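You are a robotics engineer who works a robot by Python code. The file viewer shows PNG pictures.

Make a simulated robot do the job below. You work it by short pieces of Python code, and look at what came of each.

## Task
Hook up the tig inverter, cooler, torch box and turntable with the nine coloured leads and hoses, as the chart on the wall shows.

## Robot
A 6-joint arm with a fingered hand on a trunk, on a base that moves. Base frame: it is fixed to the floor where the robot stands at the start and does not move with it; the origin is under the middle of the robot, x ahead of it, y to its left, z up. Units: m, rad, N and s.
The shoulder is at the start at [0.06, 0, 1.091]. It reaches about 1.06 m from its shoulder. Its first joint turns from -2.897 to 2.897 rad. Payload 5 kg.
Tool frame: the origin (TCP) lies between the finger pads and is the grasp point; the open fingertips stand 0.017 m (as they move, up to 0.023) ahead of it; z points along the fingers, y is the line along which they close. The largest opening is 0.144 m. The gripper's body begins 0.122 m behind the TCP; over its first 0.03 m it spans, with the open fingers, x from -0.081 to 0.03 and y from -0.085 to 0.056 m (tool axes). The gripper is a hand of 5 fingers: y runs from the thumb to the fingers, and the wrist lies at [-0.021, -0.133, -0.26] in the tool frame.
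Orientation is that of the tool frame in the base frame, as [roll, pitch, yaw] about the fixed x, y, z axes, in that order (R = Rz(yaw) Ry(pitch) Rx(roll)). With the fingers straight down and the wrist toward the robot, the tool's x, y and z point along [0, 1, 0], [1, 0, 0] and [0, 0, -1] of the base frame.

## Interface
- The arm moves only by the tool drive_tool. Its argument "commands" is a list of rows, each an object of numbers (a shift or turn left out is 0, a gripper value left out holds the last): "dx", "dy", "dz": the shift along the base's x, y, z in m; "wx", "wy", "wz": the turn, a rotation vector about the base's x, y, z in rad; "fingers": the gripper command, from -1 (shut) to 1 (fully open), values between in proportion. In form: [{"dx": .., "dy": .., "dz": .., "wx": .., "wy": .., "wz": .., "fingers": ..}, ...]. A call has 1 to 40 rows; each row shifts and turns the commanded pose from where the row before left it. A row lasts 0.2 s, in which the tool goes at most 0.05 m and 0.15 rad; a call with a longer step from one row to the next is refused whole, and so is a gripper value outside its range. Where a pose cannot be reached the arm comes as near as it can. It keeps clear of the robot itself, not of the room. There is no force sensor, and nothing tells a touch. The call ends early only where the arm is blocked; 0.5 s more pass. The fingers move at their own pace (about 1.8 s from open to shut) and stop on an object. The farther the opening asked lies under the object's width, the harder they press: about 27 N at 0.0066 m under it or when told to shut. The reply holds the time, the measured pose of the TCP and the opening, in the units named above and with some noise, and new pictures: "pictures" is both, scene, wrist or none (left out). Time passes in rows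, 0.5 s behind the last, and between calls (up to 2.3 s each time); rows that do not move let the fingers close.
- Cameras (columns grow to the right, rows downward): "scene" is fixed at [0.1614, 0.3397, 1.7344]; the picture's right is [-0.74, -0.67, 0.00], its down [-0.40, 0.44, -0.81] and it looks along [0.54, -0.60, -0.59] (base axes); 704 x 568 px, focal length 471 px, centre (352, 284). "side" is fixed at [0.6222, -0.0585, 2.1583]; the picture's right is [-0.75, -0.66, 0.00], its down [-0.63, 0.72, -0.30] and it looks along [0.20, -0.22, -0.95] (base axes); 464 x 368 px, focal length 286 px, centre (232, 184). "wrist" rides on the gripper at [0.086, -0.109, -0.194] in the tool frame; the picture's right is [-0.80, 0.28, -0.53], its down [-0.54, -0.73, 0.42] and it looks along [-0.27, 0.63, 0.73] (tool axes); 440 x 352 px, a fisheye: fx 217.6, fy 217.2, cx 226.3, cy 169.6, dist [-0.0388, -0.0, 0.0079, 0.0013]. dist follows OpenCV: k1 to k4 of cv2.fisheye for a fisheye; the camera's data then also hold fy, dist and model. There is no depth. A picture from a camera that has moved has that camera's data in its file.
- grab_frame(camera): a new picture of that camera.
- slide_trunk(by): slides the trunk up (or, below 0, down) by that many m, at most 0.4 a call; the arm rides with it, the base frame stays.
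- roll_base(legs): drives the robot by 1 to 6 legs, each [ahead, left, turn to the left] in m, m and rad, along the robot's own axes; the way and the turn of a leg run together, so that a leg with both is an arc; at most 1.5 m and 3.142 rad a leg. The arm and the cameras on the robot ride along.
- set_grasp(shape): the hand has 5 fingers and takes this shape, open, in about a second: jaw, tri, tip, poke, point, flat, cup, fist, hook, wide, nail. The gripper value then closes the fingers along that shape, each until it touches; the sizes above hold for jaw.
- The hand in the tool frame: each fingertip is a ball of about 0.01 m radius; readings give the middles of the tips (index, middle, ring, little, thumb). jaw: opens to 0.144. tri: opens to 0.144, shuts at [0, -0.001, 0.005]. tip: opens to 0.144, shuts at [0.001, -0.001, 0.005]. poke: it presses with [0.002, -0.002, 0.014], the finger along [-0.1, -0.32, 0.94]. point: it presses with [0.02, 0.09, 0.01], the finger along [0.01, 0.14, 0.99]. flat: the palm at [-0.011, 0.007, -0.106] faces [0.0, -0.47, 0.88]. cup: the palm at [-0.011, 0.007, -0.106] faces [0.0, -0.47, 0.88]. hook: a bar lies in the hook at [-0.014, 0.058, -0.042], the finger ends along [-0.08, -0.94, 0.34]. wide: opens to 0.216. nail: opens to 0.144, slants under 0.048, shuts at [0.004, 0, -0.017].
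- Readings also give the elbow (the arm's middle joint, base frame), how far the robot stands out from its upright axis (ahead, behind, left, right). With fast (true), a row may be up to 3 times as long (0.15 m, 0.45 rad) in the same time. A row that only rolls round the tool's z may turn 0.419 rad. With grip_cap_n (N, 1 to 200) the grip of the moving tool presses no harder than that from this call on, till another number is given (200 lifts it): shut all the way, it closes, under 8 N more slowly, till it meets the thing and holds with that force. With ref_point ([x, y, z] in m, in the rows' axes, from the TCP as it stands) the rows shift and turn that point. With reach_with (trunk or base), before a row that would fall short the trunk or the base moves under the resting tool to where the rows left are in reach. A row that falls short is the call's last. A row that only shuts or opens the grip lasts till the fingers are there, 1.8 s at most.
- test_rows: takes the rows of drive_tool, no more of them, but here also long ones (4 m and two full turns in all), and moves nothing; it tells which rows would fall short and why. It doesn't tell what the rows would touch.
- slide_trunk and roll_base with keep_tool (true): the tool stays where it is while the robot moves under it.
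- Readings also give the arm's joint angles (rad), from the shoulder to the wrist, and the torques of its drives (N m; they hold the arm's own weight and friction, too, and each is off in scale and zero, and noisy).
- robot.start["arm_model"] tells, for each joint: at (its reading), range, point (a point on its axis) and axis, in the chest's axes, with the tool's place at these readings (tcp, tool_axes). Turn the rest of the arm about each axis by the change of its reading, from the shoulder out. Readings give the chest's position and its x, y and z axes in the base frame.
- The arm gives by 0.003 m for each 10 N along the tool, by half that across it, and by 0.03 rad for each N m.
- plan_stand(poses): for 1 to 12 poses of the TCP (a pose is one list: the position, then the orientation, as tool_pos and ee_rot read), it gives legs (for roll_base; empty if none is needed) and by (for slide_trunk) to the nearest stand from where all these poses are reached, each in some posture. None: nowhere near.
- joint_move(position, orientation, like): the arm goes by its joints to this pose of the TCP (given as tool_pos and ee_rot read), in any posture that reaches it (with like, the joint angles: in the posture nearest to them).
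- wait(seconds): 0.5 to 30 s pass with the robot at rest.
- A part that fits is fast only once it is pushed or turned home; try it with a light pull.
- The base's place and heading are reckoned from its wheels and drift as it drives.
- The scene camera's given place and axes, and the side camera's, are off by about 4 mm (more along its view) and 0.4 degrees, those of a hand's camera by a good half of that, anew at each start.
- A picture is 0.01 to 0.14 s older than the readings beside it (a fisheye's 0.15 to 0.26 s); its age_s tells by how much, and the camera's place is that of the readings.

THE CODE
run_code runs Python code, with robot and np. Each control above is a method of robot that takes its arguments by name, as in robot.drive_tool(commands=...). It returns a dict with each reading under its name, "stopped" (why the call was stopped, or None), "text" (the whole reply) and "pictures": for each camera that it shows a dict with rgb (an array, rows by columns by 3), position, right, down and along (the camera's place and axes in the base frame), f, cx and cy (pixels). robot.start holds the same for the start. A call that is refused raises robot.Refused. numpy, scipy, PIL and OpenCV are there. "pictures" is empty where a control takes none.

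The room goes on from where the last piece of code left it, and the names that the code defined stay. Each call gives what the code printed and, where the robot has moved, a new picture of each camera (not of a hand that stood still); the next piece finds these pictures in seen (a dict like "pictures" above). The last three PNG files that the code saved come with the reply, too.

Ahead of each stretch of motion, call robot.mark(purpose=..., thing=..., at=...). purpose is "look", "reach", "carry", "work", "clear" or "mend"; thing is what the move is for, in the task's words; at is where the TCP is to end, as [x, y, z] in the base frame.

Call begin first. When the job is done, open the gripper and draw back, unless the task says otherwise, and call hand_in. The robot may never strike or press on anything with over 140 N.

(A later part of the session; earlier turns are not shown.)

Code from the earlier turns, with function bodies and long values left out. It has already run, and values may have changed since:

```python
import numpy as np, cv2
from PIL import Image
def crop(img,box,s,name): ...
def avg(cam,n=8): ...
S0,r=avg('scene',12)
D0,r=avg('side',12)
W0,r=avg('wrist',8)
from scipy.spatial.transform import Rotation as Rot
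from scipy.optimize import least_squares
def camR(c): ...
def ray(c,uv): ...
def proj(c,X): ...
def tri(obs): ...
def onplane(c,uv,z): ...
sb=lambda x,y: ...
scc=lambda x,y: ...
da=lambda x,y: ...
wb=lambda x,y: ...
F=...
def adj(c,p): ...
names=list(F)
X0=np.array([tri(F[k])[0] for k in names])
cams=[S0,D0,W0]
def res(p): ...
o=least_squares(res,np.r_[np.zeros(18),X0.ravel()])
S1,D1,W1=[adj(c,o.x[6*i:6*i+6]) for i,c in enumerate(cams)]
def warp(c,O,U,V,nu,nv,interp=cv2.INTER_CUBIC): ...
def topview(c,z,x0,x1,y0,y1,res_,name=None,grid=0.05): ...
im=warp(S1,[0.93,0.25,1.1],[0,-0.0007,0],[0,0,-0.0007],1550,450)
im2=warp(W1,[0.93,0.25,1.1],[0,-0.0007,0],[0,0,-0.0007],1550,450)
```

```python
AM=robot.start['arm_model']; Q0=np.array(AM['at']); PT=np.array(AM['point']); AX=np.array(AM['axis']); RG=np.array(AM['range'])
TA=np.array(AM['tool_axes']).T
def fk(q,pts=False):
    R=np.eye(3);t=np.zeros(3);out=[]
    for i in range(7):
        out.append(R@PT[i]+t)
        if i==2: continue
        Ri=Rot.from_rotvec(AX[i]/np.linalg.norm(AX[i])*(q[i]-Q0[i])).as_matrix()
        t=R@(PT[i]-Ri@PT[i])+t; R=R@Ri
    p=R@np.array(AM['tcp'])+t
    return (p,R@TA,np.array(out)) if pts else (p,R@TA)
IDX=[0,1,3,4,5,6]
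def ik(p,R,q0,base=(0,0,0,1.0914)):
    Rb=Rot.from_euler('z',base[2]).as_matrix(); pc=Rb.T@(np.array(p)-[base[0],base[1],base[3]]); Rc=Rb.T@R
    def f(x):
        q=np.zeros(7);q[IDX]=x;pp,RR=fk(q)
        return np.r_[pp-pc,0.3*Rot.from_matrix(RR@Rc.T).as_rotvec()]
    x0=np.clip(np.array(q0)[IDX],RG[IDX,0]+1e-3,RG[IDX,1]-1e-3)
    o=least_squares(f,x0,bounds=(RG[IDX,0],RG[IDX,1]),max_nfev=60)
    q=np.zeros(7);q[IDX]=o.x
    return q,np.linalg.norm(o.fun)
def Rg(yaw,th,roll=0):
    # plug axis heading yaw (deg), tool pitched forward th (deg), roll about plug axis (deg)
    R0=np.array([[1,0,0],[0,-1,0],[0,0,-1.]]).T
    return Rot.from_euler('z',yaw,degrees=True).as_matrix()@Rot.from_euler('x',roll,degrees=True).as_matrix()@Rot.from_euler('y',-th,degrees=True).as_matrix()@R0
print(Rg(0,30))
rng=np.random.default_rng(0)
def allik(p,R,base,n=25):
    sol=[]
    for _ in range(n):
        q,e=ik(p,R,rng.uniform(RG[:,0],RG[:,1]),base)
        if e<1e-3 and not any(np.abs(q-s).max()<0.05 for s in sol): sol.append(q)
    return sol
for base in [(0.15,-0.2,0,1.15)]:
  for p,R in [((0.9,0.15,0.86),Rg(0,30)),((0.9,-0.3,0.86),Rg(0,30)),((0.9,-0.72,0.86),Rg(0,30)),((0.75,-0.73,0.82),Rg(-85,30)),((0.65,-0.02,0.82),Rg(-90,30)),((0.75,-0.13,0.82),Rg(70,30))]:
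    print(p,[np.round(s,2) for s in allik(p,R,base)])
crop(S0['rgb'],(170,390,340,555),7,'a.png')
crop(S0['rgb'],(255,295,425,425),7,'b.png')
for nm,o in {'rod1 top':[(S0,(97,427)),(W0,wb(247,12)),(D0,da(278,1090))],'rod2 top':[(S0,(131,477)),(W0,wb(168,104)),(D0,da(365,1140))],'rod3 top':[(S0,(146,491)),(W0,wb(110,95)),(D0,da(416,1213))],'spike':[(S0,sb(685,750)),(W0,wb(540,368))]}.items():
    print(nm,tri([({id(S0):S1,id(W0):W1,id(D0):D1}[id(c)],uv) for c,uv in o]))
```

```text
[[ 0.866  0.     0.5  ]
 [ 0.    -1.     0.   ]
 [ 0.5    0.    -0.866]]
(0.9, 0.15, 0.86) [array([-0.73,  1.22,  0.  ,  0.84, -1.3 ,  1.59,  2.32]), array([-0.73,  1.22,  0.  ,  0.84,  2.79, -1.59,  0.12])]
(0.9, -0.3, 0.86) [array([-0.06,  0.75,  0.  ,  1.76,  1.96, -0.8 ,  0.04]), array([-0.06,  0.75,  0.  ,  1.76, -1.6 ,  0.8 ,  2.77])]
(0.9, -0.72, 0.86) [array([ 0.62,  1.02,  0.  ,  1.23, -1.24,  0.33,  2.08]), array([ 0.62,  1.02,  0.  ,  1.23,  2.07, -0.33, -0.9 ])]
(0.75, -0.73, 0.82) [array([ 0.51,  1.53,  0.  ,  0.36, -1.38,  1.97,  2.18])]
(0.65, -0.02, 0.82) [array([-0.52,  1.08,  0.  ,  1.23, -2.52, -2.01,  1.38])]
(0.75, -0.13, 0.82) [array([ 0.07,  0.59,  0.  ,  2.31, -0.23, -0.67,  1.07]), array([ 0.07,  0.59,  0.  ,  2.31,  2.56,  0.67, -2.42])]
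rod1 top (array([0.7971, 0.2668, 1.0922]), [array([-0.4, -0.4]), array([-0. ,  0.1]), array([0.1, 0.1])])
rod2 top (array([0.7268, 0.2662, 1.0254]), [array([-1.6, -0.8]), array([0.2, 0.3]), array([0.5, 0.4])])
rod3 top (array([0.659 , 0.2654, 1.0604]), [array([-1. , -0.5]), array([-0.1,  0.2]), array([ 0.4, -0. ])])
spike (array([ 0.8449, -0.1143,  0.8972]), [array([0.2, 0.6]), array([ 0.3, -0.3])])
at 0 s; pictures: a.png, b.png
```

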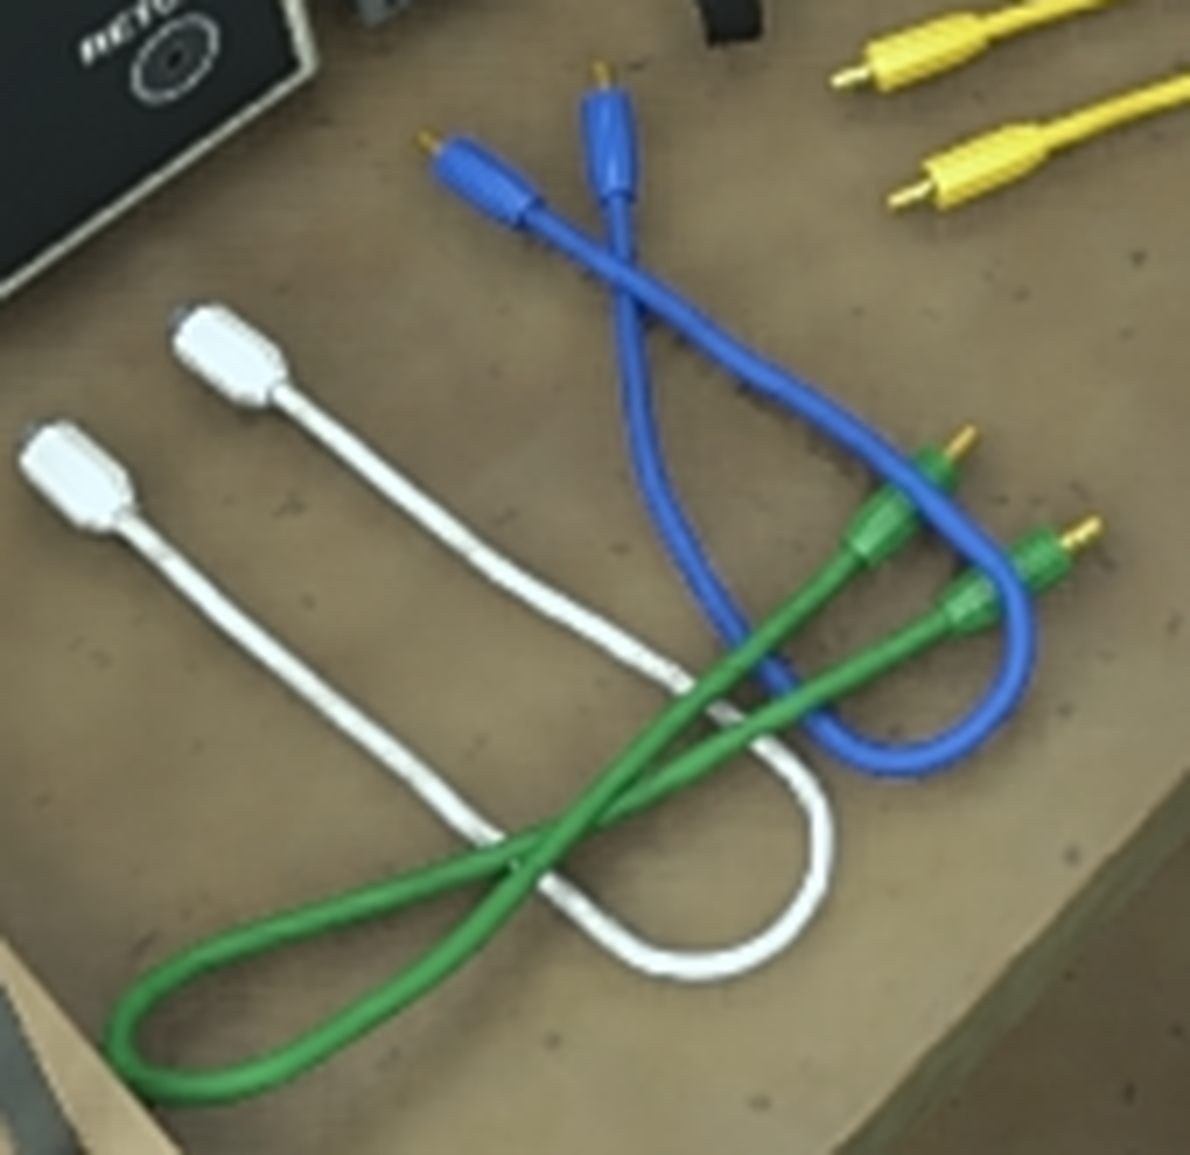

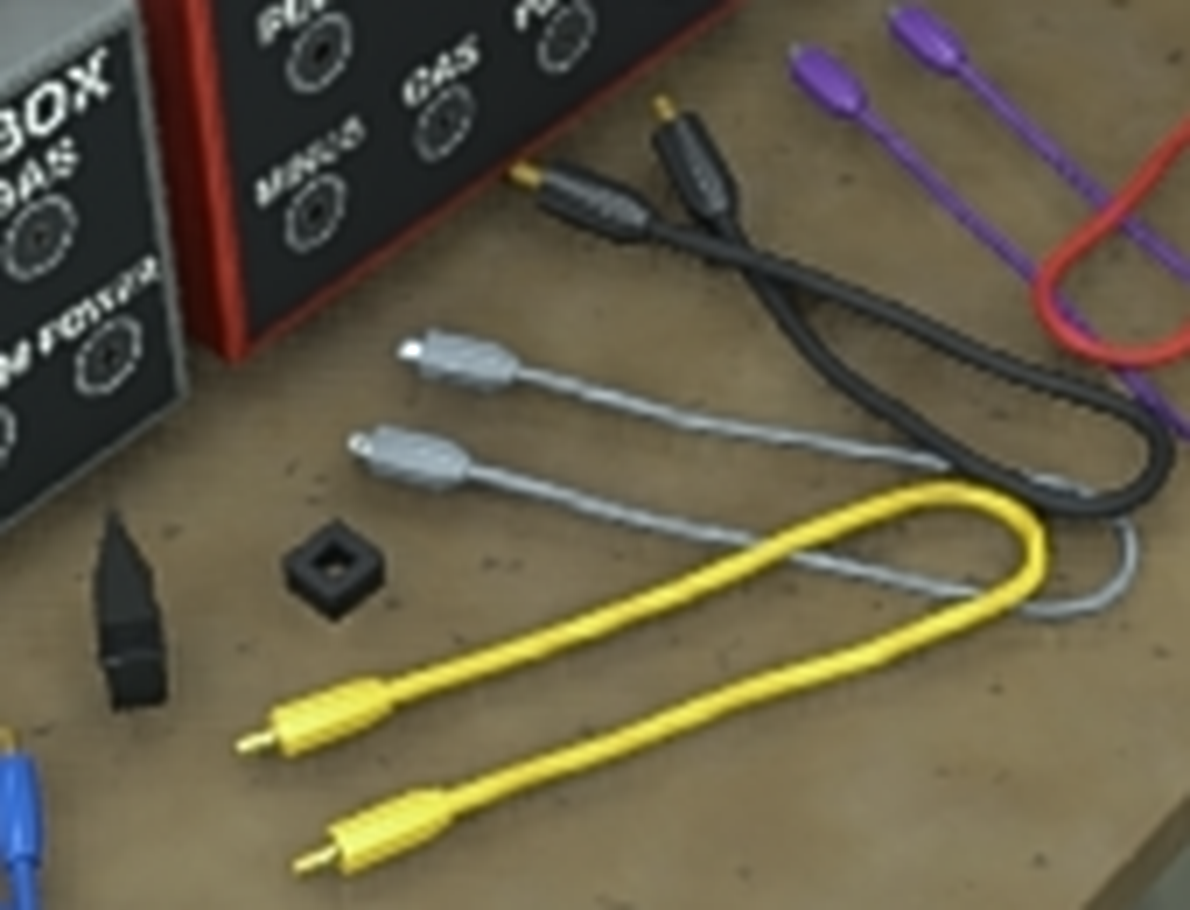

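```python
import time
KP={'SUPPLY':((0.9,0.15,0.86),Rg(0,30,25)),'RETURN':((0.9,0.05,0.86),Rg(0,30,10)),'FLOW':((0.9,0.05,0.937),Rg(0,30,10)),'WARM':((0.9,-0.12,0.86),Rg(0,30)),'IGAS':((0.91,-0.36,0.86),Rg(0,30)),'TRIG':((0.91,-0.395,0.937),Rg(0,30)),
'EARTH':((0.91,-0.63,0.86),Rg(0,30)),'TPURGE':((0.91,-0.72,0.86),Rg(0,30)),
'red':((0.75,-0.73,0.82),Rg(-83,30)),'orange':((0.61,-0.72,0.82),Rg(-73,30)),'green':((0.63,-0.02,0.82),Rg(-90,30)),'yel':((0.75,-0.13,0.82),Rg(70,30)),'B2':((0.83,-0.04,0.82),Rg(-38,30)),'K2':((0.877,-0.445,0.82),Rg(-30,30))}
print(Rg(0,30,25)@np.array([-0.021,-0.133,-0.26]))
t=time.time()
for base in [(0.15,-0.15,0,1.09),(0.15,-0.3,0,1.09),(0.15,-0.45,0,1.09),(0.15,-0.3,0,1.18),(0.15,-0.3,0,1.0)]:
    print(base)
    for k,(p,R) in KP.items():
        out=[]
        for q0 in ([0,0.9,0,1.4,-1.3,1.3,2.2],[0,0.9,0,1.4,2.2,-1.3,0]):
            best=None
            for d in (0,1,-1,-2.5):
                q,e=ik(p,R,np.array(q0)+[0,0,0,0,0,0,d],base)
                if best is None or e<best[1]-1e-4: best=(q,e)
                if e<1e-3: break
            out.append(str(np.round(best[0][IDX],2))+(' ' if best[1]<1e-3 else ' X%.3f'%best[1]))
        print('  %-7s'%k,*out)
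print(time.time()-t)
```

```text
[-0.1482  0.0298  0.2508]
(0.15, -0.15, 0, 1.09)
  SUPPLY  [-0.55  0.78  1.41 -0.87  0.96  2.53]  [-0.55  0.78  1.41  2.78 -0.96 -0.1 ] 
  RETURN  [-0.5   0.76  1.49 -1.15  1.1   2.52]  [-0.5   0.76  1.49  2.59 -1.1  -0.02] 
  FLOW    [-0.5   0.65  1.47 -1.12  1.21  2.37]  [-0.5   0.64  1.47  2.69 -1.21 -0.1 ] 
  WARM    [-0.29  0.68  1.7  -1.4   1.02  2.58]  [-0.29  0.67  1.7   2.29 -1.02 -0.02] 
  IGAS    [ 0.14  0.66  1.73 -1.52  0.68  2.55]  [ 0.14  0.66  1.73  1.98 -0.68 -0.24] 
  TRIG    [ 0.2   0.54  1.69 -1.32  0.69  2.26]  [ 0.2   0.54  1.69  2.17 -0.69 -0.52] 
  EARTH   [ 0.56  0.88  1.32 -1.15  0.4   1.99]  [ 0.56  0.88  1.32  2.19 -0.4  -0.95] 
  TPURGE  [ 0.67  1.04  1.03 -0.78  0.42  1.52]  [ 0.67  1.04  1.03  2.58 -0.42 -1.41] 
  red     [ 0.57  1.53  0.21 -1.44  2.02  1.99] X0.007 [ 0.56  1.3   0.67  2.86 -1.73  0.22] X0.025
  orange  [ 0.68  0.87  1.45 -1.31  1.27  2.58]  [ 0.68  0.87  1.45  2.54 -1.27  0.15] 
  green   [-0.48  0.84  1.53 -0.69  1.88 -3.  ] X0.021 [-0.48  0.84  1.53 -0.69  1.88 -3.  ] X0.021
  yel     [ 0.2   0.41  2.33 -0.6  -0.55  1.27]  [ 0.2   0.41  2.33 -0.6  -0.55  1.27] 
  B2      [-0.48  0.97  1.27 -1.2   1.73  2.64]  [-0.49  0.9   1.42  2.86 -1.58  0.56] X0.030
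  K2      [ 0.17  0.86  1.49 -1.37  1.08  2.55]  [ 0.17  0.86  1.49  2.36 -1.08 -0.01] 
(0.15, -0.3, 0, 1.09)
  SUPPLY  [-0.72  1.06  0.89 -0.9   1.3   2.43]  [-0.73  1.01  1.02  2.86 -1.19  0.06] X0.018
  RETURN  [-0.69  1.    1.06 -1.13  1.41  2.39]  [-0.69  1.    1.06  2.81 -1.41  0.05] 
  FLOW    [-0.69  0.9   1.03 -1.15  1.53  2.26]  [-0.69  0.89  1.06  2.86 -1.5   0.02] X0.004
  WARM    [-0.52  0.81  1.45 -1.31  1.27  2.49]  [-0.52  0.81  1.45  2.54 -1.27  0.05] 
  IGAS    [-0.13  0.66  1.73 -1.45  0.89  2.58]  [-0.13  0.66  1.73  2.16 -0.89 -0.09] 
  TRIG    [-0.07  0.52  1.73 -1.34  0.91  2.37]  [-0.07  0.52  1.73  2.28 -0.91 -0.3 ] 
  EARTH   [ 0.34  0.72  1.62 -1.48  0.53  2.43]  [ 0.34  0.72  1.62  1.93 -0.53 -0.44] 
  TPURGE  [ 0.48  0.8   1.46 -1.34  0.44  2.22]  [ 0.48  0.8   1.46  2.03 -0.44 -0.7 ] 
  red     [ 0.39  1.11  1.   -1.27  1.81  2.47]  [ 0.38  1.03  1.18  2.86 -1.64  0.46] X0.028
  orange  [ 0.46  0.7   1.78 -1.27  1.31  2.81]  [ 0.46  0.7   1.78  2.6  -1.31  0.4 ] 
  green   [-0.65  1.16  0.93 -0.89  2.45  3.  ] X0.017 [-0.67  1.02  1.16 -0.68  2.13 -3.  ] X0.022
  yel     [-0.2   0.41  2.33  0.06 -0.48  0.92]  [-0.2   0.41  2.33  0.06 -0.48  0.92] 
  B2      [-0.66  1.26  0.71 -1.33  2.18  2.38]  [-0.68  0.99  1.29  2.86 -1.59  0.68] X0.082
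  K2      [-0.07  0.84  1.52 -1.32  1.25  2.62]  [-0.07  0.84  1.52  2.52 -1.25  0.17] 
(0.15, -0.45, 0, 1.09)
  SUPPLY  [-0.86  1.44  0.21 -0.96  1.58  2.29] X0.046 [-0.88  1.27  0.59  2.86 -1.31  0.16] X0.065
  RETURN  [-0.83  1.46  0.21 -1.24  1.84  2.07] X0.025 [-0.84  1.26  0.61  2.86 -1.58  0.13] X0.042
  FLOW    [-0.83  1.36  0.21 -1.3   1.94  1.96] X0.028 [-0.84  1.14  0.67  2.86 -1.62  0.11] X0.051
  WARM    [-0.71  1.07  0.97 -1.3   1.59  2.29]  [-0.71  1.07  0.97  2.78 -1.59  0.09] 
  IGAS    [-0.38  0.74  1.58 -1.35  1.12  2.53]  [-0.38  0.74  1.58  2.4  -1.12 -0.01] 
  TRIG    [-0.33  0.59  1.62 -1.31  1.15  2.37]  [-0.33  0.59  1.62  2.46 -1.15 -0.14] 
  EARTH   [ 0.09  0.65  1.74 -1.51  0.72  2.56]  [ 0.09  0.65  1.74  2.01 -0.72 -0.2 ] 
  TPURGE  [ 0.24  0.68  1.69 -1.52  0.6   2.5 ]  [ 0.24  0.68  1.69  1.94 -0.6  -0.33] 
  red     [ 0.18  0.98  1.25 -1.17  1.83  2.67]  [ 0.17  0.87  1.5   2.86 -1.54  0.67] X0.053
  orange  [ 0.18  0.61  1.95 -1.15  1.38  2.97]  [ 0.18  0.61  1.95  2.78 -1.39  0.61] 
  green   [-0.81  1.43  0.37 -1.12  2.86  2.85] X0.029 [-0.82  1.26  0.67 -0.73  2.39 -3.  ] X0.049
  yel     [-0.55  0.5   2.16  0.77 -0.44  0.48]  [-0.55  0.5   2.16  0.77 -0.44  0.48] 
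  B2      [-0.81  1.52  0.21 -1.5   2.46  2.16] X0.056 [-0.84  1.12  1.06  2.86 -1.63  0.74] X0.135
  K2      [-0.31  0.91  1.39 -1.26  1.47  2.61]  [-0.31  0.91  1.39  2.73 -1.47  0.31] 
(0.15, -0.3, 0, 1.18)
  SUPPLY  [-0.72  1.2   0.87 -0.89  1.18  2.54]  [-0.73  1.18  0.91  2.86 -1.15  0.06] X0.005
  RETURN  [-0.69  1.14  1.02 -1.13  1.3   2.51]  [-0.69  1.14  1.02  2.74 -1.3   0.1 ] 
  FLOW    [-0.69  1.01  1.06 -1.13  1.39  2.41]  [-0.69  1.01  1.06  2.8  -1.39  0.06] 
  WARM    [-0.52  0.98  1.41 -1.34  1.18  2.64]  [-0.52  0.98  1.41  2.45 -1.18  0.14] 
  IGAS    [-0.13  0.84  1.69 -1.58  0.84  2.8 ]  [-0.13  0.84  1.69  2.   -0.84  0.09] 
  TRIG    [-0.07  0.67  1.74 -1.49  0.83  2.61]  [-0.07  0.67  1.74  2.09 -0.83 -0.09] 
  EARTH   [ 0.34  0.89  1.58 -1.76  0.52  2.74]  [ 0.34  0.89  1.58  1.65 -0.52 -0.14] 
  TPURGE  [ 0.48  0.97  1.42 -1.65  0.41  2.57]  [ 0.48  0.97  1.42  1.7  -0.41 -0.36] 
  red     [ 0.39  1.29  0.91 -1.23  1.73  2.56]  [ 0.39  1.22  1.05  2.86 -1.6   0.48] X0.019
  orange  [ 0.46  0.9   1.72 -1.3   1.21  2.97]  [ 0.46  0.9   1.72  2.51 -1.21  0.49] 
  green   [-0.66  1.23  1.02 -0.65  2.07 -3.  ] X0.009 [-0.66  1.23  1.02 -0.65  2.07 -3.  ] X0.009
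  yel     [-0.2   0.68  2.26  0.14 -0.71  0.96]  [-0.2   0.68  2.26  0.14 -0.71  0.96] 
  B2      [-0.66  1.46  0.56 -1.29  2.11  2.45]  [-0.68  1.17  1.18  2.86 -1.54  0.69] X0.072
  K2      [-0.07  1.02  1.45 -1.35  1.18  2.76]  [-0.07  1.02  1.45  2.44 -1.18  0.26] 
(0.15, -0.3, 0, 1.0)
  SUPPLY  [-0.72  0.98  0.82 -0.92  1.47  2.29]  [-0.74  0.87  1.07  2.86 -1.25  0.05] X0.034
  RETURN  [-0.69  0.89  1.02 -1.15  1.55  2.24]  [-0.69  0.87  1.06  2.86 -1.51  0.01] X0.007
  FLOW    [-0.69  0.84  0.91 -1.19  1.7   2.07]  [-0.69  0.77  1.07  2.86 -1.56 -0.01] X0.022
  WARM    [-0.52  0.68  1.43 -1.29  1.38  2.31]  [-0.52  0.68  1.43  2.63 -1.38 -0.05] 
  IGAS    [-0.13  0.5   1.71 -1.32  0.98  2.34]  [-0.13  0.5   1.71  2.34 -0.98 -0.28] 
  TRIG    [-0.07  0.4   1.67 -1.23  1.02  2.12]  [-0.07  0.4   1.67  2.46 -1.02 -0.48] 
  EARTH   [ 0.34  0.58  1.6  -1.22  0.6   2.09]  [ 0.34  0.58  1.6   2.23 -0.6  -0.75] 
  TPURGE  [ 0.48  0.67  1.44 -1.05  0.53  1.86]  [ 0.48  0.67  1.44  2.36 -0.53 -1.01] 
  red     [ 0.39  0.98  1.01 -1.33  1.94  2.32]  [ 0.38  0.86  1.26  2.86 -1.69  0.43] X0.041
  orange  [ 0.46  0.53  1.79 -1.26  1.44  2.63]  [ 0.46  0.53  1.79  2.7  -1.44  0.31] 
  green   [-0.66  0.95  1.05 -0.94  2.52  2.98]  [-0.68  0.84  1.24 -0.73  2.21 -3.  ] X0.042
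  yel     [-0.2   0.17  2.34 -0.08 -0.2   0.93]  [-0.2   0.17  2.34 -0.08 -0.2   0.93] 
  B2      [-0.66  1.14  0.72 -1.45  2.34  2.21]  [-0.68  0.83  1.36  2.86 -1.66  0.65] X0.096
  K2      [-0.07  0.69  1.53 -1.3   1.36  2.45]  [-0.07  0.69  1.53  2.61 -1.36  0.08] 
14.111834287643433
at 0 s; pictures: none, as the robot has not moved
```

```python
for nm,uv,z in [('foot',(451,481),0),('foot2',(490,430),0),('curt1',(497,420),0.12),('curt2',(670,525),0.12),('leg',(436,497),0),('shelf',(443,462),0.25),('shelf2',(366,562),0.25)]:
    print(nm,onplane(S1,uv,z))
print('curt',tri([(S1,(580,102)),(D1,(428,77))]))
print('leg',tri([(S1,(436,492)),(W1,(168,240))]))
print('shelf corner',tri([(S1,(443,462)),(W1,wb(598,1048))]))
print(robot.set_grasp.__doc__)
```

```text
foot [ 0.5793 -0.686   0.    ]
foot2 [ 0.5844 -1.004   0.    ]
curt1 [ 0.5582 -0.9744  0.12  ]
curt2 [-0.0885 -0.9761  0.12  ]
leg [ 0.5858 -0.591   0.    ]
shelf [ 0.5793 -0.5802  0.25  ]
shelf2 [ 0.5642 -0.151   0.25  ]
curt (array([ 0.5466, -0.8902,  1.412 ]), [array([-0.1,  0.1]), array([0.1, 0. ])])
leg (array([ 0.6056, -0.6134, -0.0069]), [array([-1.2, -1.4]), array([-0.5,  0.8])])
shelf corner (array([ 0.5736, -0.557 ,  0.2903]), [array([-1.1, -1.4]), array([-0.5,  0.8])])
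None
at 0 s; pictures: none, as the robot has not moved
```

```python
robot.mark(purpose='reach',thing='leads on the bench',at=[0.47,-0.62,1.243])
r=robot.set_grasp(shape='tip'); print(r['fingertips'],r['finger_gap'])
r=robot.roll_base(legs=[[0.165,-0.24,0]]); print(r['text'])
```

```text
[[0.0008, 0.0767, 0.0055], [-0.0128, -0.005, -0.0607], [-0.0373, -0.0107, -0.0758], [-0.052, -0.0126, -0.0795], [-0.0005, -0.0836, 0.0033]] 0.1401
time: 3.1
tool_pos: [0.4777, -0.6206, 1.2444]
ee_rot: [3.141, -0.001, 1.579]
finger_gap: 0.1401
shape: tip
fingertips: [[0.0008, 0.0767, 0.0055], [-0.0129, -0.0049, -0.0668], [-0.0353, -0.0114, -0.0785], [-0.0516, -0.0124, -0.0863], [-0.0005, -0.0836, 0.0033]]
joint angles: [1.29, -0.072, 0.0, 1.597, 0.091, 1.731, -1.847]
joint torques: [0.37, -19.3, 1.34, -14.44, 2.66, 0.81, -0.26]
elbow: [0.2252, -0.2511, 1.4448]
trunk travel left (down, up): [-0.5, 0.09]
robot x, y, heading: [0.167, -0.2398, 0.007]
stands out: [0.4, 0.319, 0.319, 0.474]
chest position: [0.1648, -0.2387, 1.0898]
chest axes: [[1.0, 0.0093, 0.0], [-0.0093, 1.0, 0.0007], [0.0001, -0.0006, 1.0]]
at 3 s; pictures: scene, wrist, side
```

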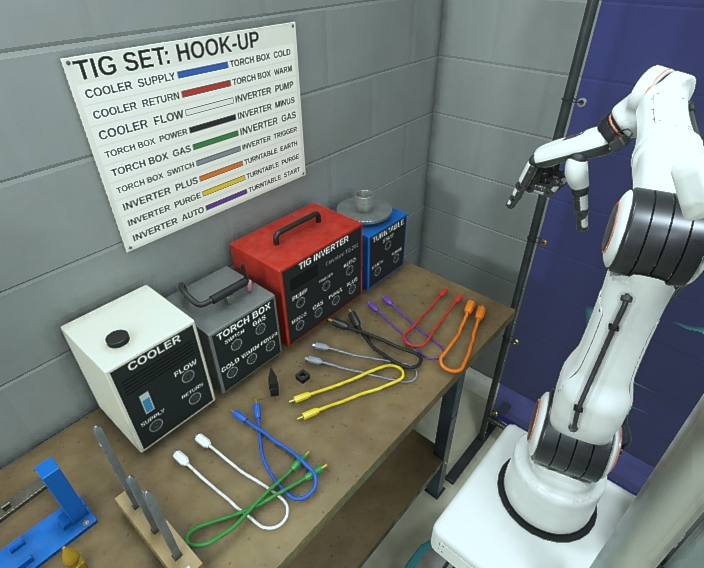

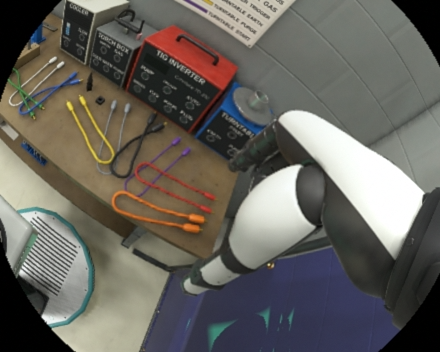

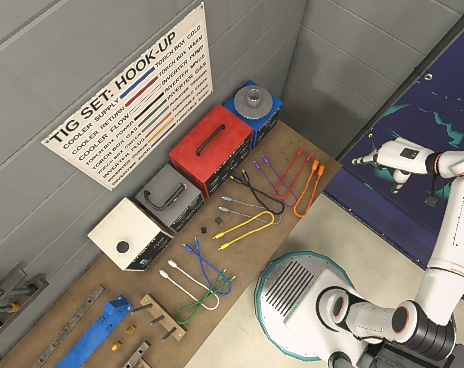

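```python
def pose(r): return np.array(r['tool_pos']),Rot.from_euler('xyz',r['ee_rot']).as_matrix()
def fixS(c):
    d=dict(S1); d['rgb']=c['rgb']; return d
def fixD(c):
    d=dict(D1); d['rgb']=c['rgb']; return d
Sa,_=avg('scene',6); Wa,ra=avg('wrist',8); print(ra.keys()); print({k:v for k,v in Wa.items() if k!='rgb'})
cur=r
p,R=pose(r)
def show(c,box,s,name,pts=(),lines=(),gain=1.0,gamma=1.0):
    x0,y0,x1,y1=[int(round(b)) for b in box]
    im=Image.fromarray(c['rgb']).crop((x0,y0,x1,y1)); im=np.array(im.resize((int(im.width*s),int(im.height*s)),Image.BICUBIC))
    if gain!=1 or gamma!=1: im=np.clip(255*(im/255.*gain)**gamma,0,255).astype(np.uint8)
    T=lambda X:(proj(c,X)-[x0,y0])*s
    for X,col in lines:
        cv2.polylines(im,[np.round((T(np.array(X))-0.5)*16).astype(np.int32)],False,col,1,cv2.LINE_AA,4)
    for X,col in pts:
        u=T(X); cv2.drawMarker(im,(int(u[0]),int(u[1])),col,cv2.MARKER_CROSS,9,1)
    if name: Image.fromarray(im).save(name)
    return im
L=[]
for z in np.arange(-0.12,0.021,0.02): L.append(([p+R@[0,-0.1,z],p+R@[0,0.1,z]],(255,255,0)))
for y in np.arange(-0.1,0.101,0.02): L.append(([p+R@[0,y,-0.12],p+R@[0,y,0.02]],(255,255,0)))
a=show(fixS(Sa),(495,100,635,240),6,None,pts=[(p+R@t,(255,0,0)) for t in np.array(r['fingertips'])],lines=L,gamma=0.7)
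b=show(fixS(Sa),(495,100,635,240),6,None,gamma=0.6)
Image.fromarray(np.hstack([a,b])).save('a.png')
show(Wa,(60,40,340,310),4,'b.png',pts=[(p+R@t,(255,0,0)) for t in np.array(r['fingertips'])],gamma=0.8)
```

```text
dict_keys(['stopped', 'text', 'taken', 'pictures'])
{'position': array([ 0.3675, -0.5346,  1.4373]), 'right': array([ 0.2908, -0.7935,  0.5347]), 'down': array([-0.7212, -0.5491, -0.4224]), 'along': array([ 0.6286, -0.2627, -0.732 ]), 'f': 217.6, 'cx': 226.3, 'cy': 169.6, 'fy': 217.2, 'dist': array([-0.0388, -0.    ,  0.0079,  0.0013]), 'model': 'fisheye', 'age_s': 0.247}
at 3 s; pictures: a.png, b.png
```

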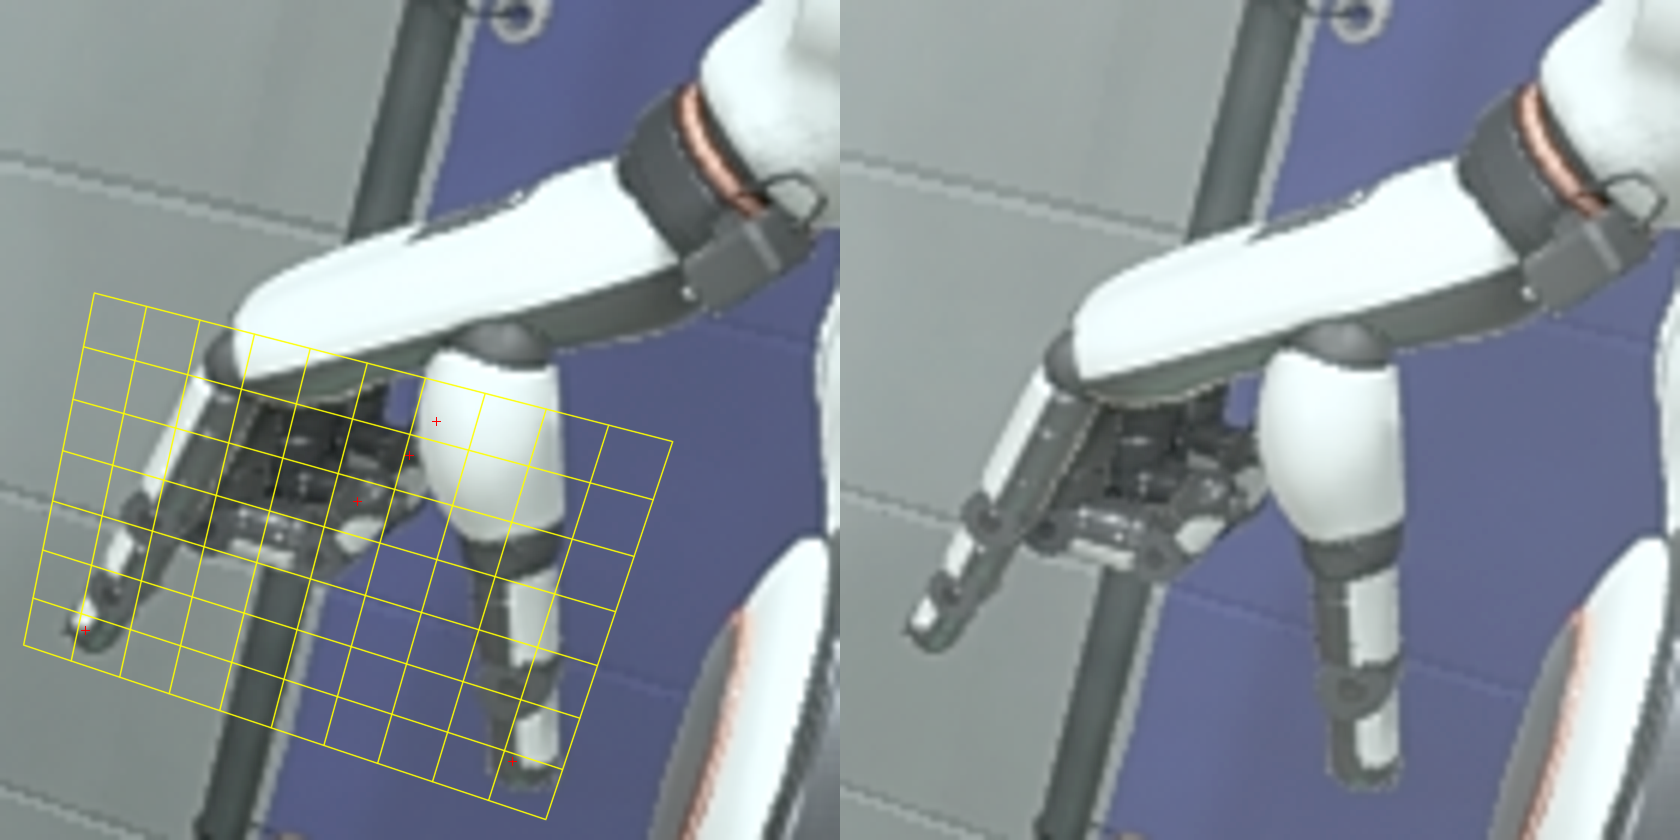

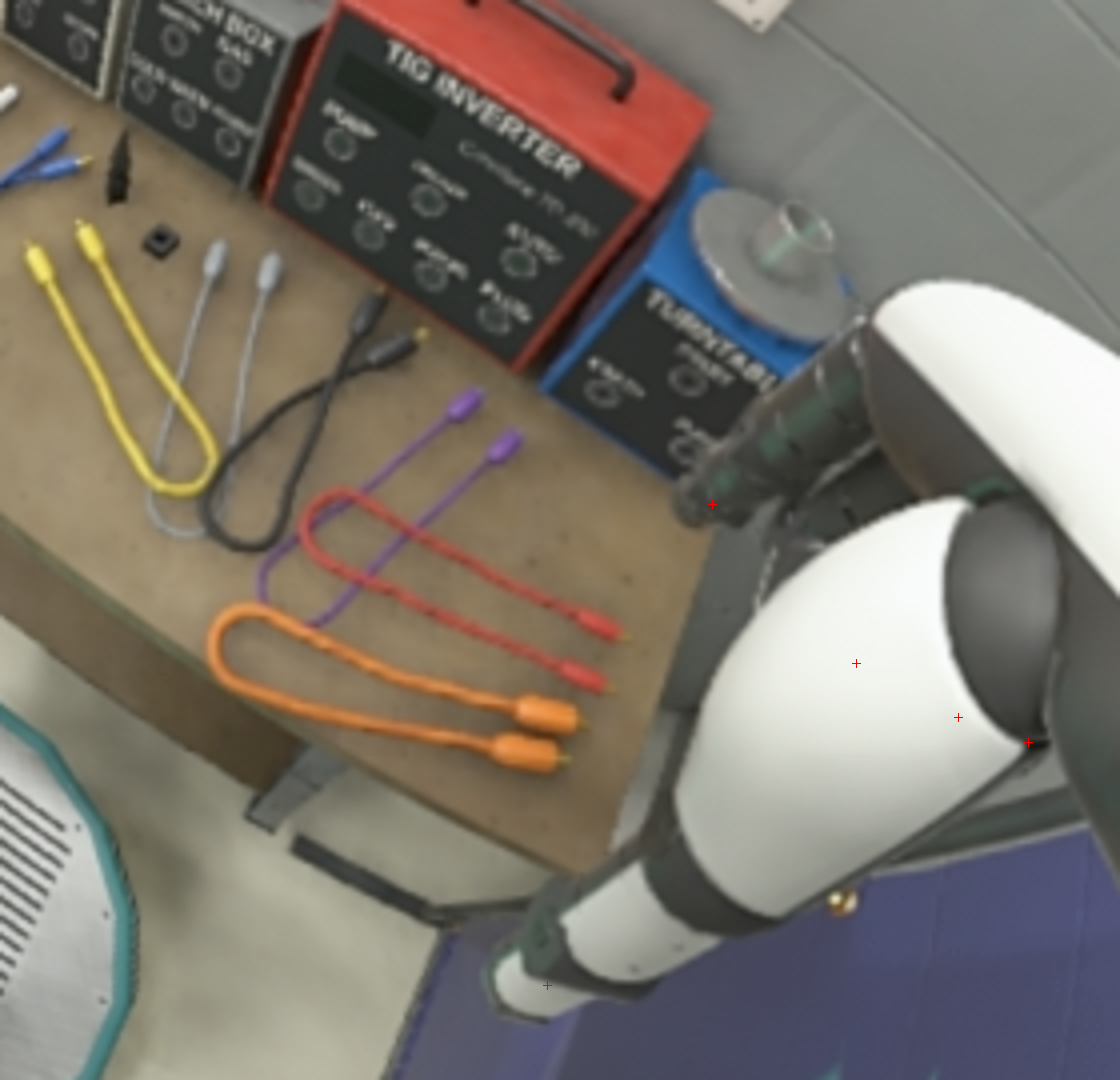

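```python
from scipy.spatial.transform import Slerp
CMD={'p':pose(cur)[0].copy(),'R':pose(cur)[1].copy(),'g':1.0}
def gval(gap): return float(np.clip(2*gap/0.1401-1,-1,1))
def base_of(r):
    c=r['chest position']; a=r['chest axes'][0]; return (c[0],c[1],np.arctan2(a[1],a[0]),c[2])
def mkrows(wps,v=0.04,w=0.13,start=None):
    """wps: list of (p,R,gap or None[,v]); returns rows, poses"""
    p0,R0,g0=(CMD['p'],CMD['R'],CMD['g']) if start is None else start
    rows=[];poses=[]
    for wp in wps:
        p1=np.array(wp[0],float) if wp[0] is not None else p0; R1=wp[1] if wp[1] is not None else R0
        g1=g0 if len(wp)<3 or wp[2] is None else (gval(wp[2]) if wp[2]>=0 else -1.0)
        vv=wp[3] if len(wp)>3 else v
        rv=Rot.from_matrix(R1@R0.T).as_rotvec()
        n=max(1,int(np.ceil(max(np.linalg.norm(p1-p0)/vv,np.linalg.norm(rv)/w)-1e-9)))
        for i in range(1,n+1):
            d=(p1-p0)/n; o=rv/n
            rows.append(dict(dx=float(d[0]),dy=float(d[1]),dz=float(d[2]),wx=float(o[0]),wy=float(o[1]),wz=float(o[2]),fingers=float(g0+(g1-g0)*i/n)))
            poses.append((p0+d*i,Rot.from_rotvec(o*i).as_matrix()@R0,rows[-1]['fingers']))
        p0,R0,g0=p1,R1,g1
    return rows,poses
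def check(wps,verbose=True,**k):
    rows,poses=mkrows(wps,**k); q=np.array(cur['joint angles']); b=base_of(cur); worst=0;jump=0;qs=[]
    for p,R,g in poses:
        q2,e=ik(p,R,q,b); worst=max(worst,e); jump=max(jump,np.abs(q2-q).max()); q=q2; qs.append(q)
    qs=np.array(qs)
    if verbose: print('rows',len(rows),'ikerr %.4f jump %.2f'%(worst,jump),'qend',np.round(q[IDX],2),'min',np.round(qs.min(0)[IDX],2),'max',np.round(qs.max(0)[IDX],2))
    return qs
LOG=[]
def go(wps,v=0.04,w=0.13,quiet=False,**kw):
    global cur
    rows,poses=mkrows(wps,v,w)
    for i in range(0,len(rows),40):
        r=robot.drive_tool(commands=rows[i:i+40],**kw); cur=r
        CMD['p'],CMD['R'],CMD['g']=poses[min(i+40,len(rows))-1]
        p,R=pose(r); LOG.append((r['time'],CMD['p'].copy(),p,r['finger_gap']))
        if r['stopped']:
            print('STOPPED',r['stopped']); print(r['text']); CMD['p'],CMD['R']=p,R; raise RuntimeError('stopped')
    if not quiet: print('t%.1f'%r['time'],'tcp',p,'err mm',np.round((p-CMD['p'])*1e3,1),'rot',np.round(np.degrees(Rot.from_matrix(R@CMD['R'].T).as_rotvec()),1),'gap',r['finger_gap'],'q',np.round(np.array(r['joint angles'])[IDX],2))
    return r
def wshot(n=5):
    ps=[robot.grab_frame(camera='wrist')['pictures']['wrist'] for _ in range(n)]
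    d=dict(ps[-1]); d['rgb']=np.clip(np.mean([p['rgb'].astype(float) for p in ps],0),0,255).round().astype(np.uint8)
    d['position']=np.mean([p['position'] for p in ps],0)
    Rm=Rot.from_matrix([camR(p) for p in ps]).mean().as_matrix(); d['right'],d['down'],d['along']=Rm
    d['sd']=np.std([p['position'] for p in ps],0); d['tips']=np.array(cur['fingertips']); d['gap']=cur['finger_gap']; d['time']=cur['time']; d['tp'],d['tR']=pose(cur); d['q']=np.array(cur['joint angles'])
    return d
WS={'w0':W0,'w1':wshot(8)}; print(WS['w1']['sd'])
path=[((0.60,-0.60,1.16),Rg(50,12),0.11),((0.72,-0.50,1.06),Rg(5,28),0.08),((0.76,-0.28,1.01),Rg(-10,28),0.06),((0.80,-0.11,0.98),Rg(-30,22),0.045)]
qs=check(path)
rows,_=mkrows(path); print(robot.test_rows(commands=rows)['text'])
```

```text
[0. 0. 0.]
rows 24 ikerr 0.0000 jump 0.45 qend [-0.5   0.6   1.42 -1.22  1.91  2.26] min [-0.5  -0.21  1.42 -1.28  0.49 -1.67] max [1.25 0.6  2.23 0.22 1.91 2.35]
every row is in reach
fingertips at the last pose, as now bent (base frame): [[0.765, -0.176, 0.974], [0.771, -0.085, 1.037], [0.752, -0.068, 1.04], [0.736, -0.057, 1.041], [0.843, -0.037, 0.977]]
at 3 s; pictures: scene, wrist, side
```

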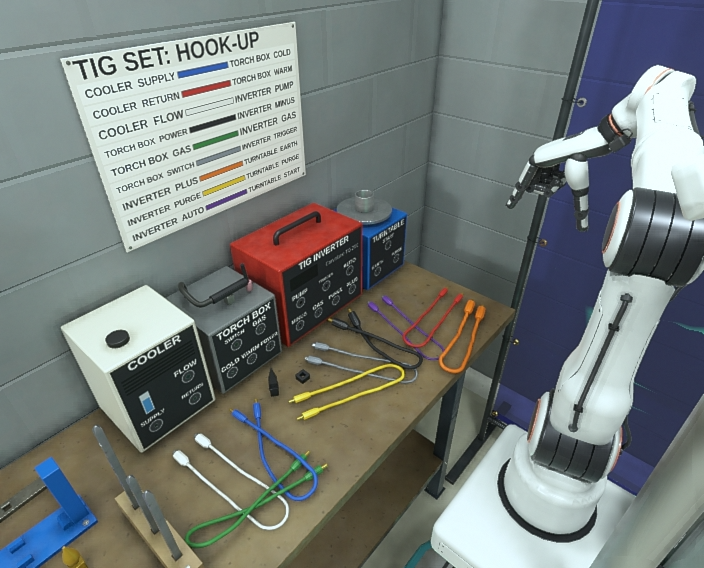

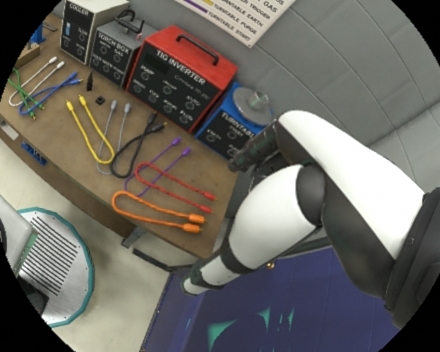

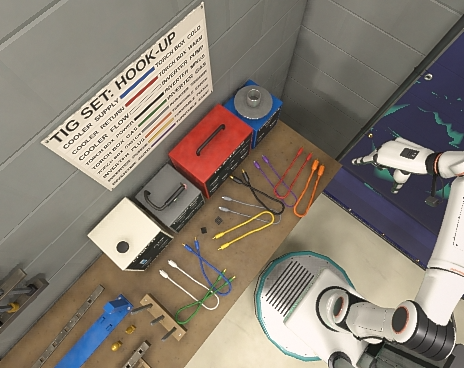

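```python
robot.mark(purpose='reach',thing='wedge tool in front of the WARM socket',at=[0.80,-0.11,0.98])
go(path[:2]); WS['a']=wshot()
go(path[2:3]); WS['b']=wshot()
go(path[3:]); WS['c']=wshot()
print(cur['fingertips'])
for k in 'abc': show(WS[k],(0,0,440,352),2.6,k+'.png',gamma=0.8)
```

```text
t7.1 tcp [ 0.7189 -0.4958  1.0603] err mm [-1.1  4.2  0.3] rot [ 0.1  0.  -0.1] gap 0.0825 q [ 0.39 -0.13  2.21 -1.    0.59  1.76]
t8.8 tcp [ 0.7607 -0.2772  1.0105] err mm [0.7 2.8 0.5] rot [-0.4  0.1  0.1] gap 0.0616 q [-0.26  0.12  2.08 -1.29  1.27  2.35]
t10.4 tcp [ 0.7997 -0.1059  0.9796] err mm [-0.3  4.1 -0.4] rot [0.2 0.  0. ] gap 0.0481 q [-0.5   0.61  1.42 -1.21  1.91  2.26]
[[0.0001, 0.0336, 0.0061], [-0.012, -0.0051, -0.0665], [-0.0351, -0.0095, -0.0792], [-0.0516, -0.0116, -0.088], [-0.0002, -0.035, 0.0039]]
at 10 s; pictures: scene, wrist, side, a.png, b.png, c.png
```

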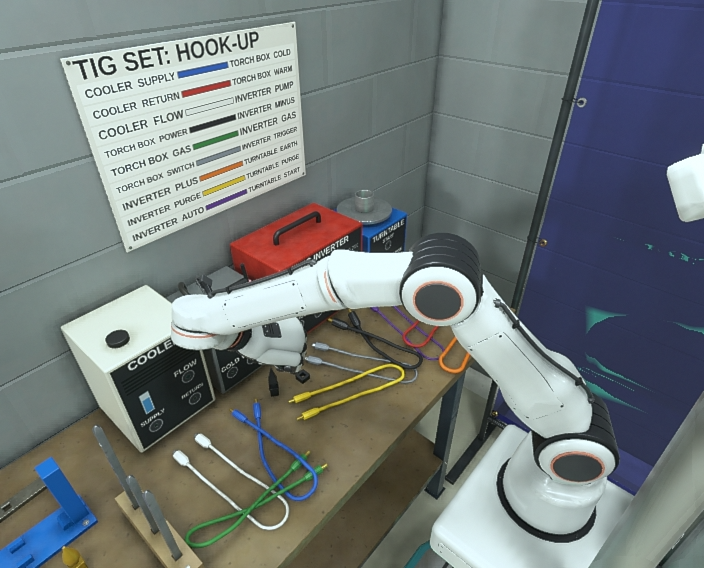

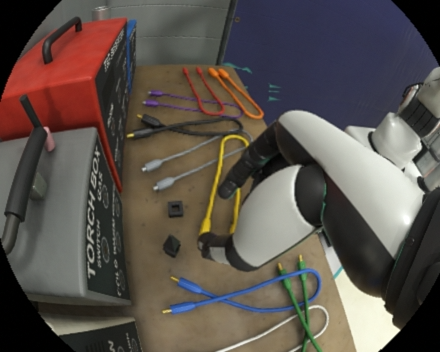

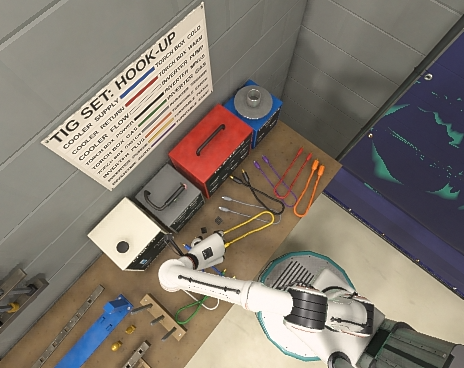

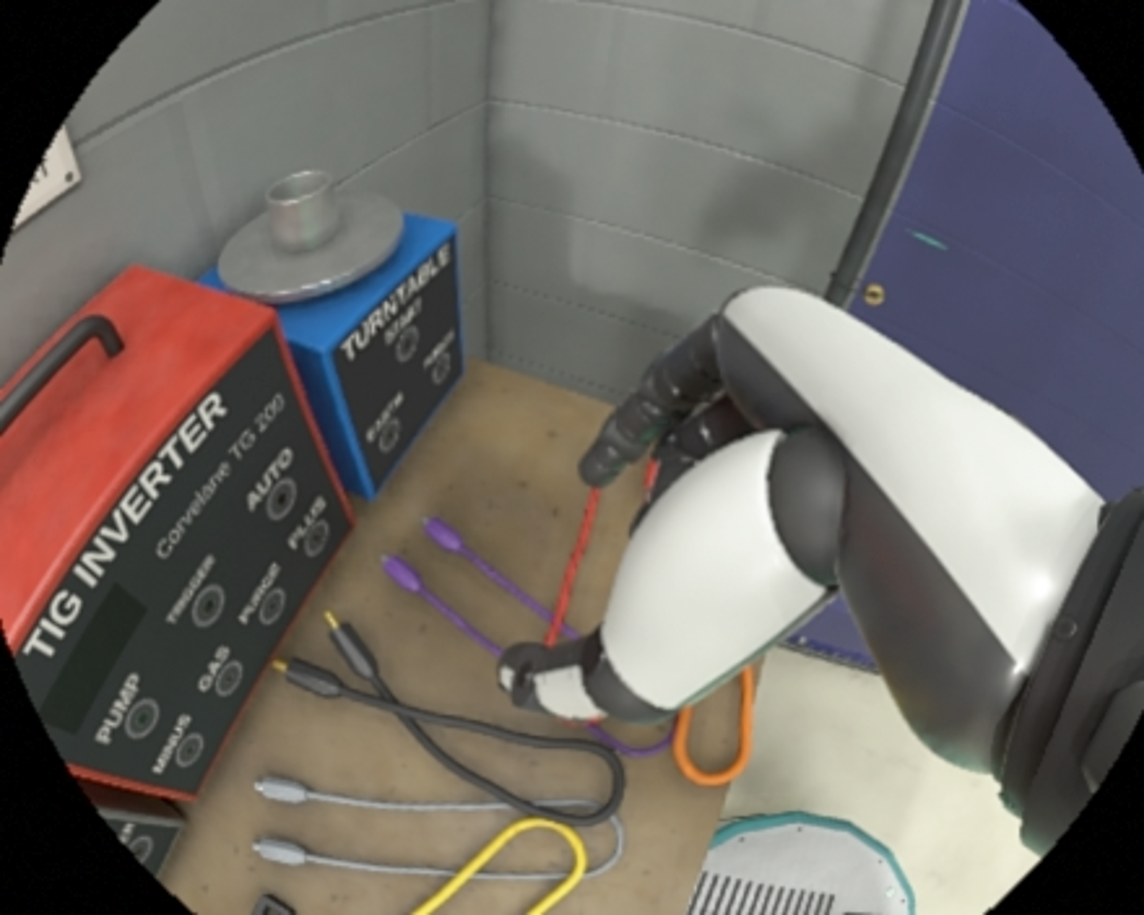

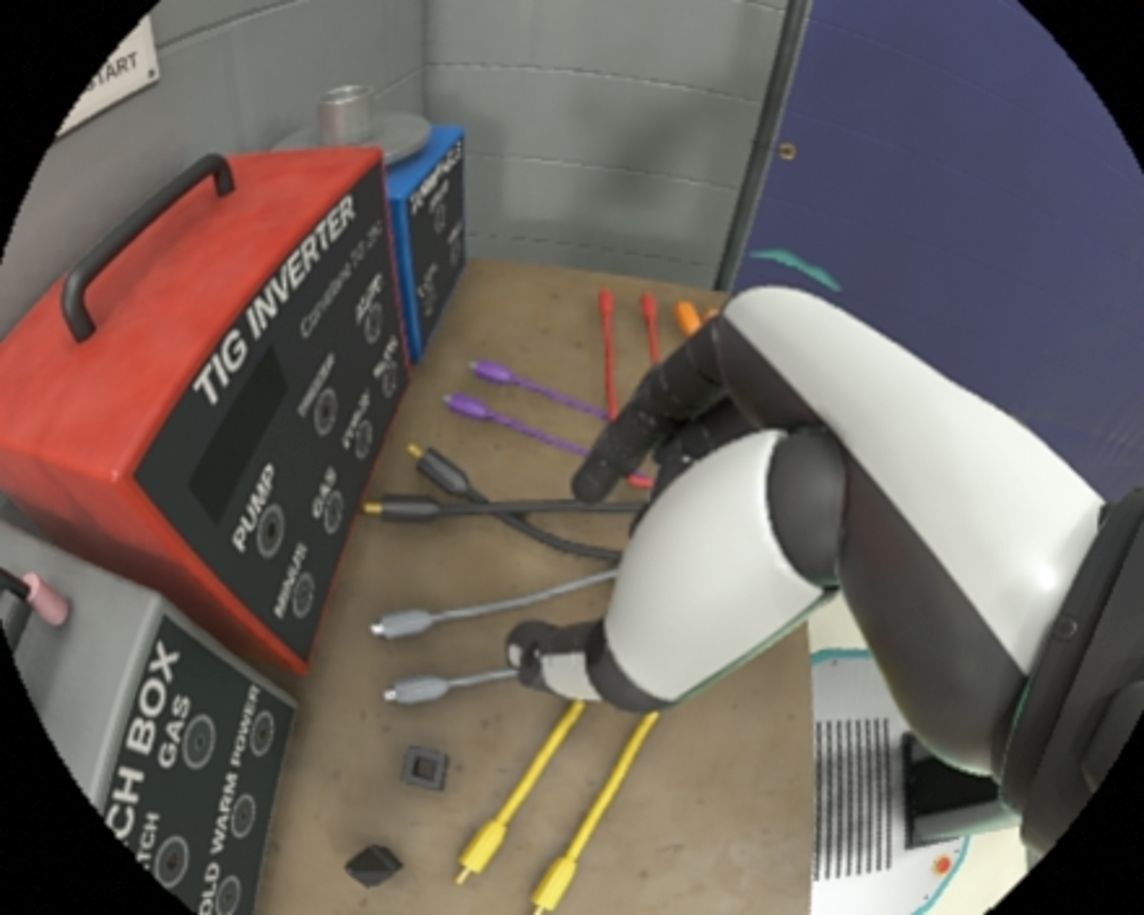

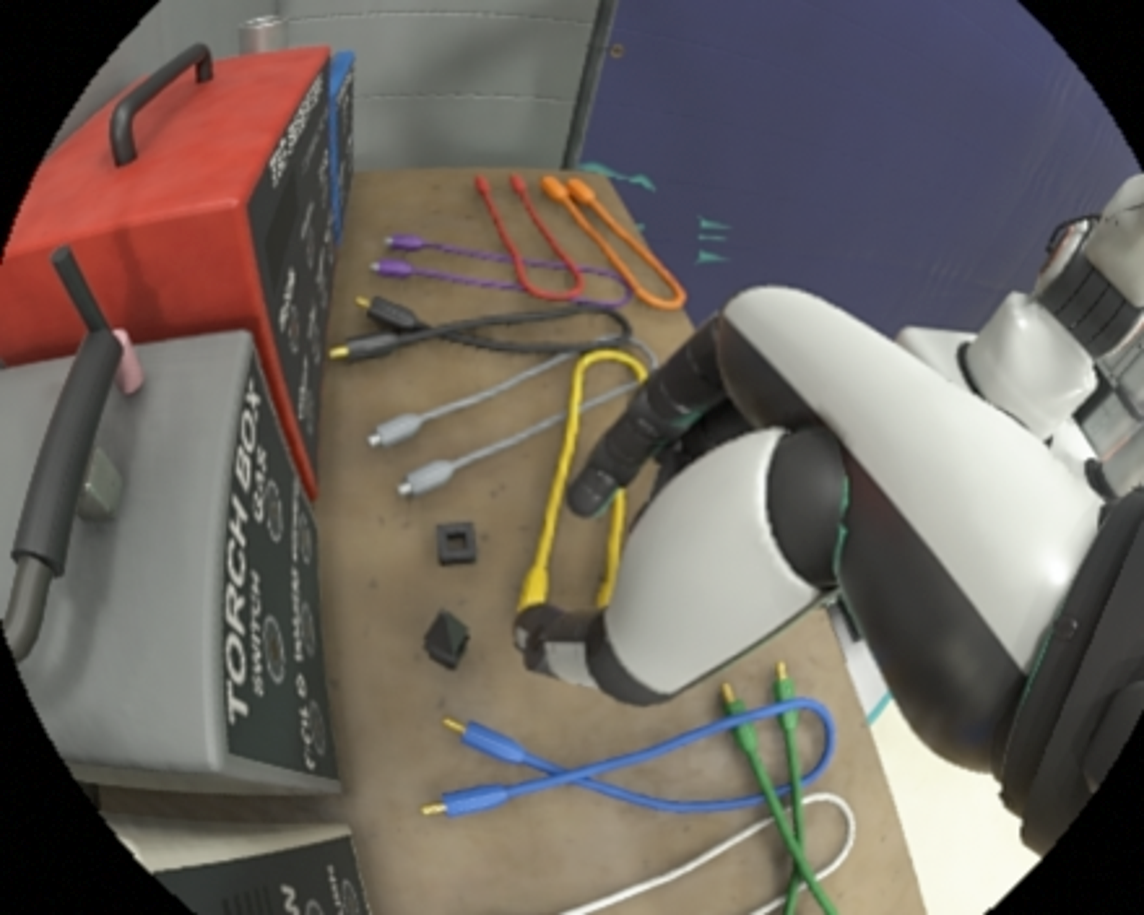

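```python
SOCK0={'SUPPLY':(0.928,0.150,0.862),'RETURN':(0.930,0.050,0.862),'FLOW':(0.930,0.050,0.937),
'COLD':(0.932,-0.058,0.862),'WARM':(0.933,-0.119,0.862),'POWER':(0.934,-0.181,0.862),'SWITCH':(0.932,-0.084,0.937),'TGAS':(0.934,-0.159,0.937),
'MINUS':(0.936,-0.288,0.863),'IGAS':(0.938,-0.361,0.863),'IPURGE':(0.939,-0.433,0.863),'PLUS':(0.941,-0.506,0.863),'PUMP':(0.936,-0.298,0.938),'TRIGGER':(0.938,-0.397,0.938),'AUTO':(0.94,-0.496,0.938),
'EARTH':(0.942,-0.629,0.864),'TPURGE':(0.944,-0.724,0.864),'START':(0.943,-0.677,0.939)}
S1['rgb']=S0['rgb']
views={'S':S1,'w0':W0,'w1':WS['w1'],'a':WS['a'],'b':WS['b'],'c':WS['c']}
def patch(c,X,h=0.03,res_=0.0006):
    n=int(2*h/res_); return warp(c,np.array(X)+[0,h,h],[0,-res_,0],[0,0,-res_],n,n)
rows_=[]
for vn,c in views.items():
    rows_.append(np.hstack([patch(c,X,0.03,0.0007) for k,X in SOCK0.items()]))
im=np.vstack(rows_); im=np.clip(im*2.0,0,255).astype(np.uint8); Image.fromarray(im).save('a.png')
a=show(WS['b'],(40,255,120,352),8,None,gain=1.6); b=show(WS['a'],(30,215,110,312),8,None,gain=1.6)
Image.fromarray(np.hstack([a,b])).save('b.png')
f1=robot.grab_frame(camera='wrist')['pictures']['wrist']['rgb'].astype(float);f2=robot.grab_frame(camera='wrist')['pictures']['wrist']['rgb'].astype(float);print(np.std(f1-f2))
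```

```text
1.2182390549724358
at 10 s; pictures: a.png, b.png
```

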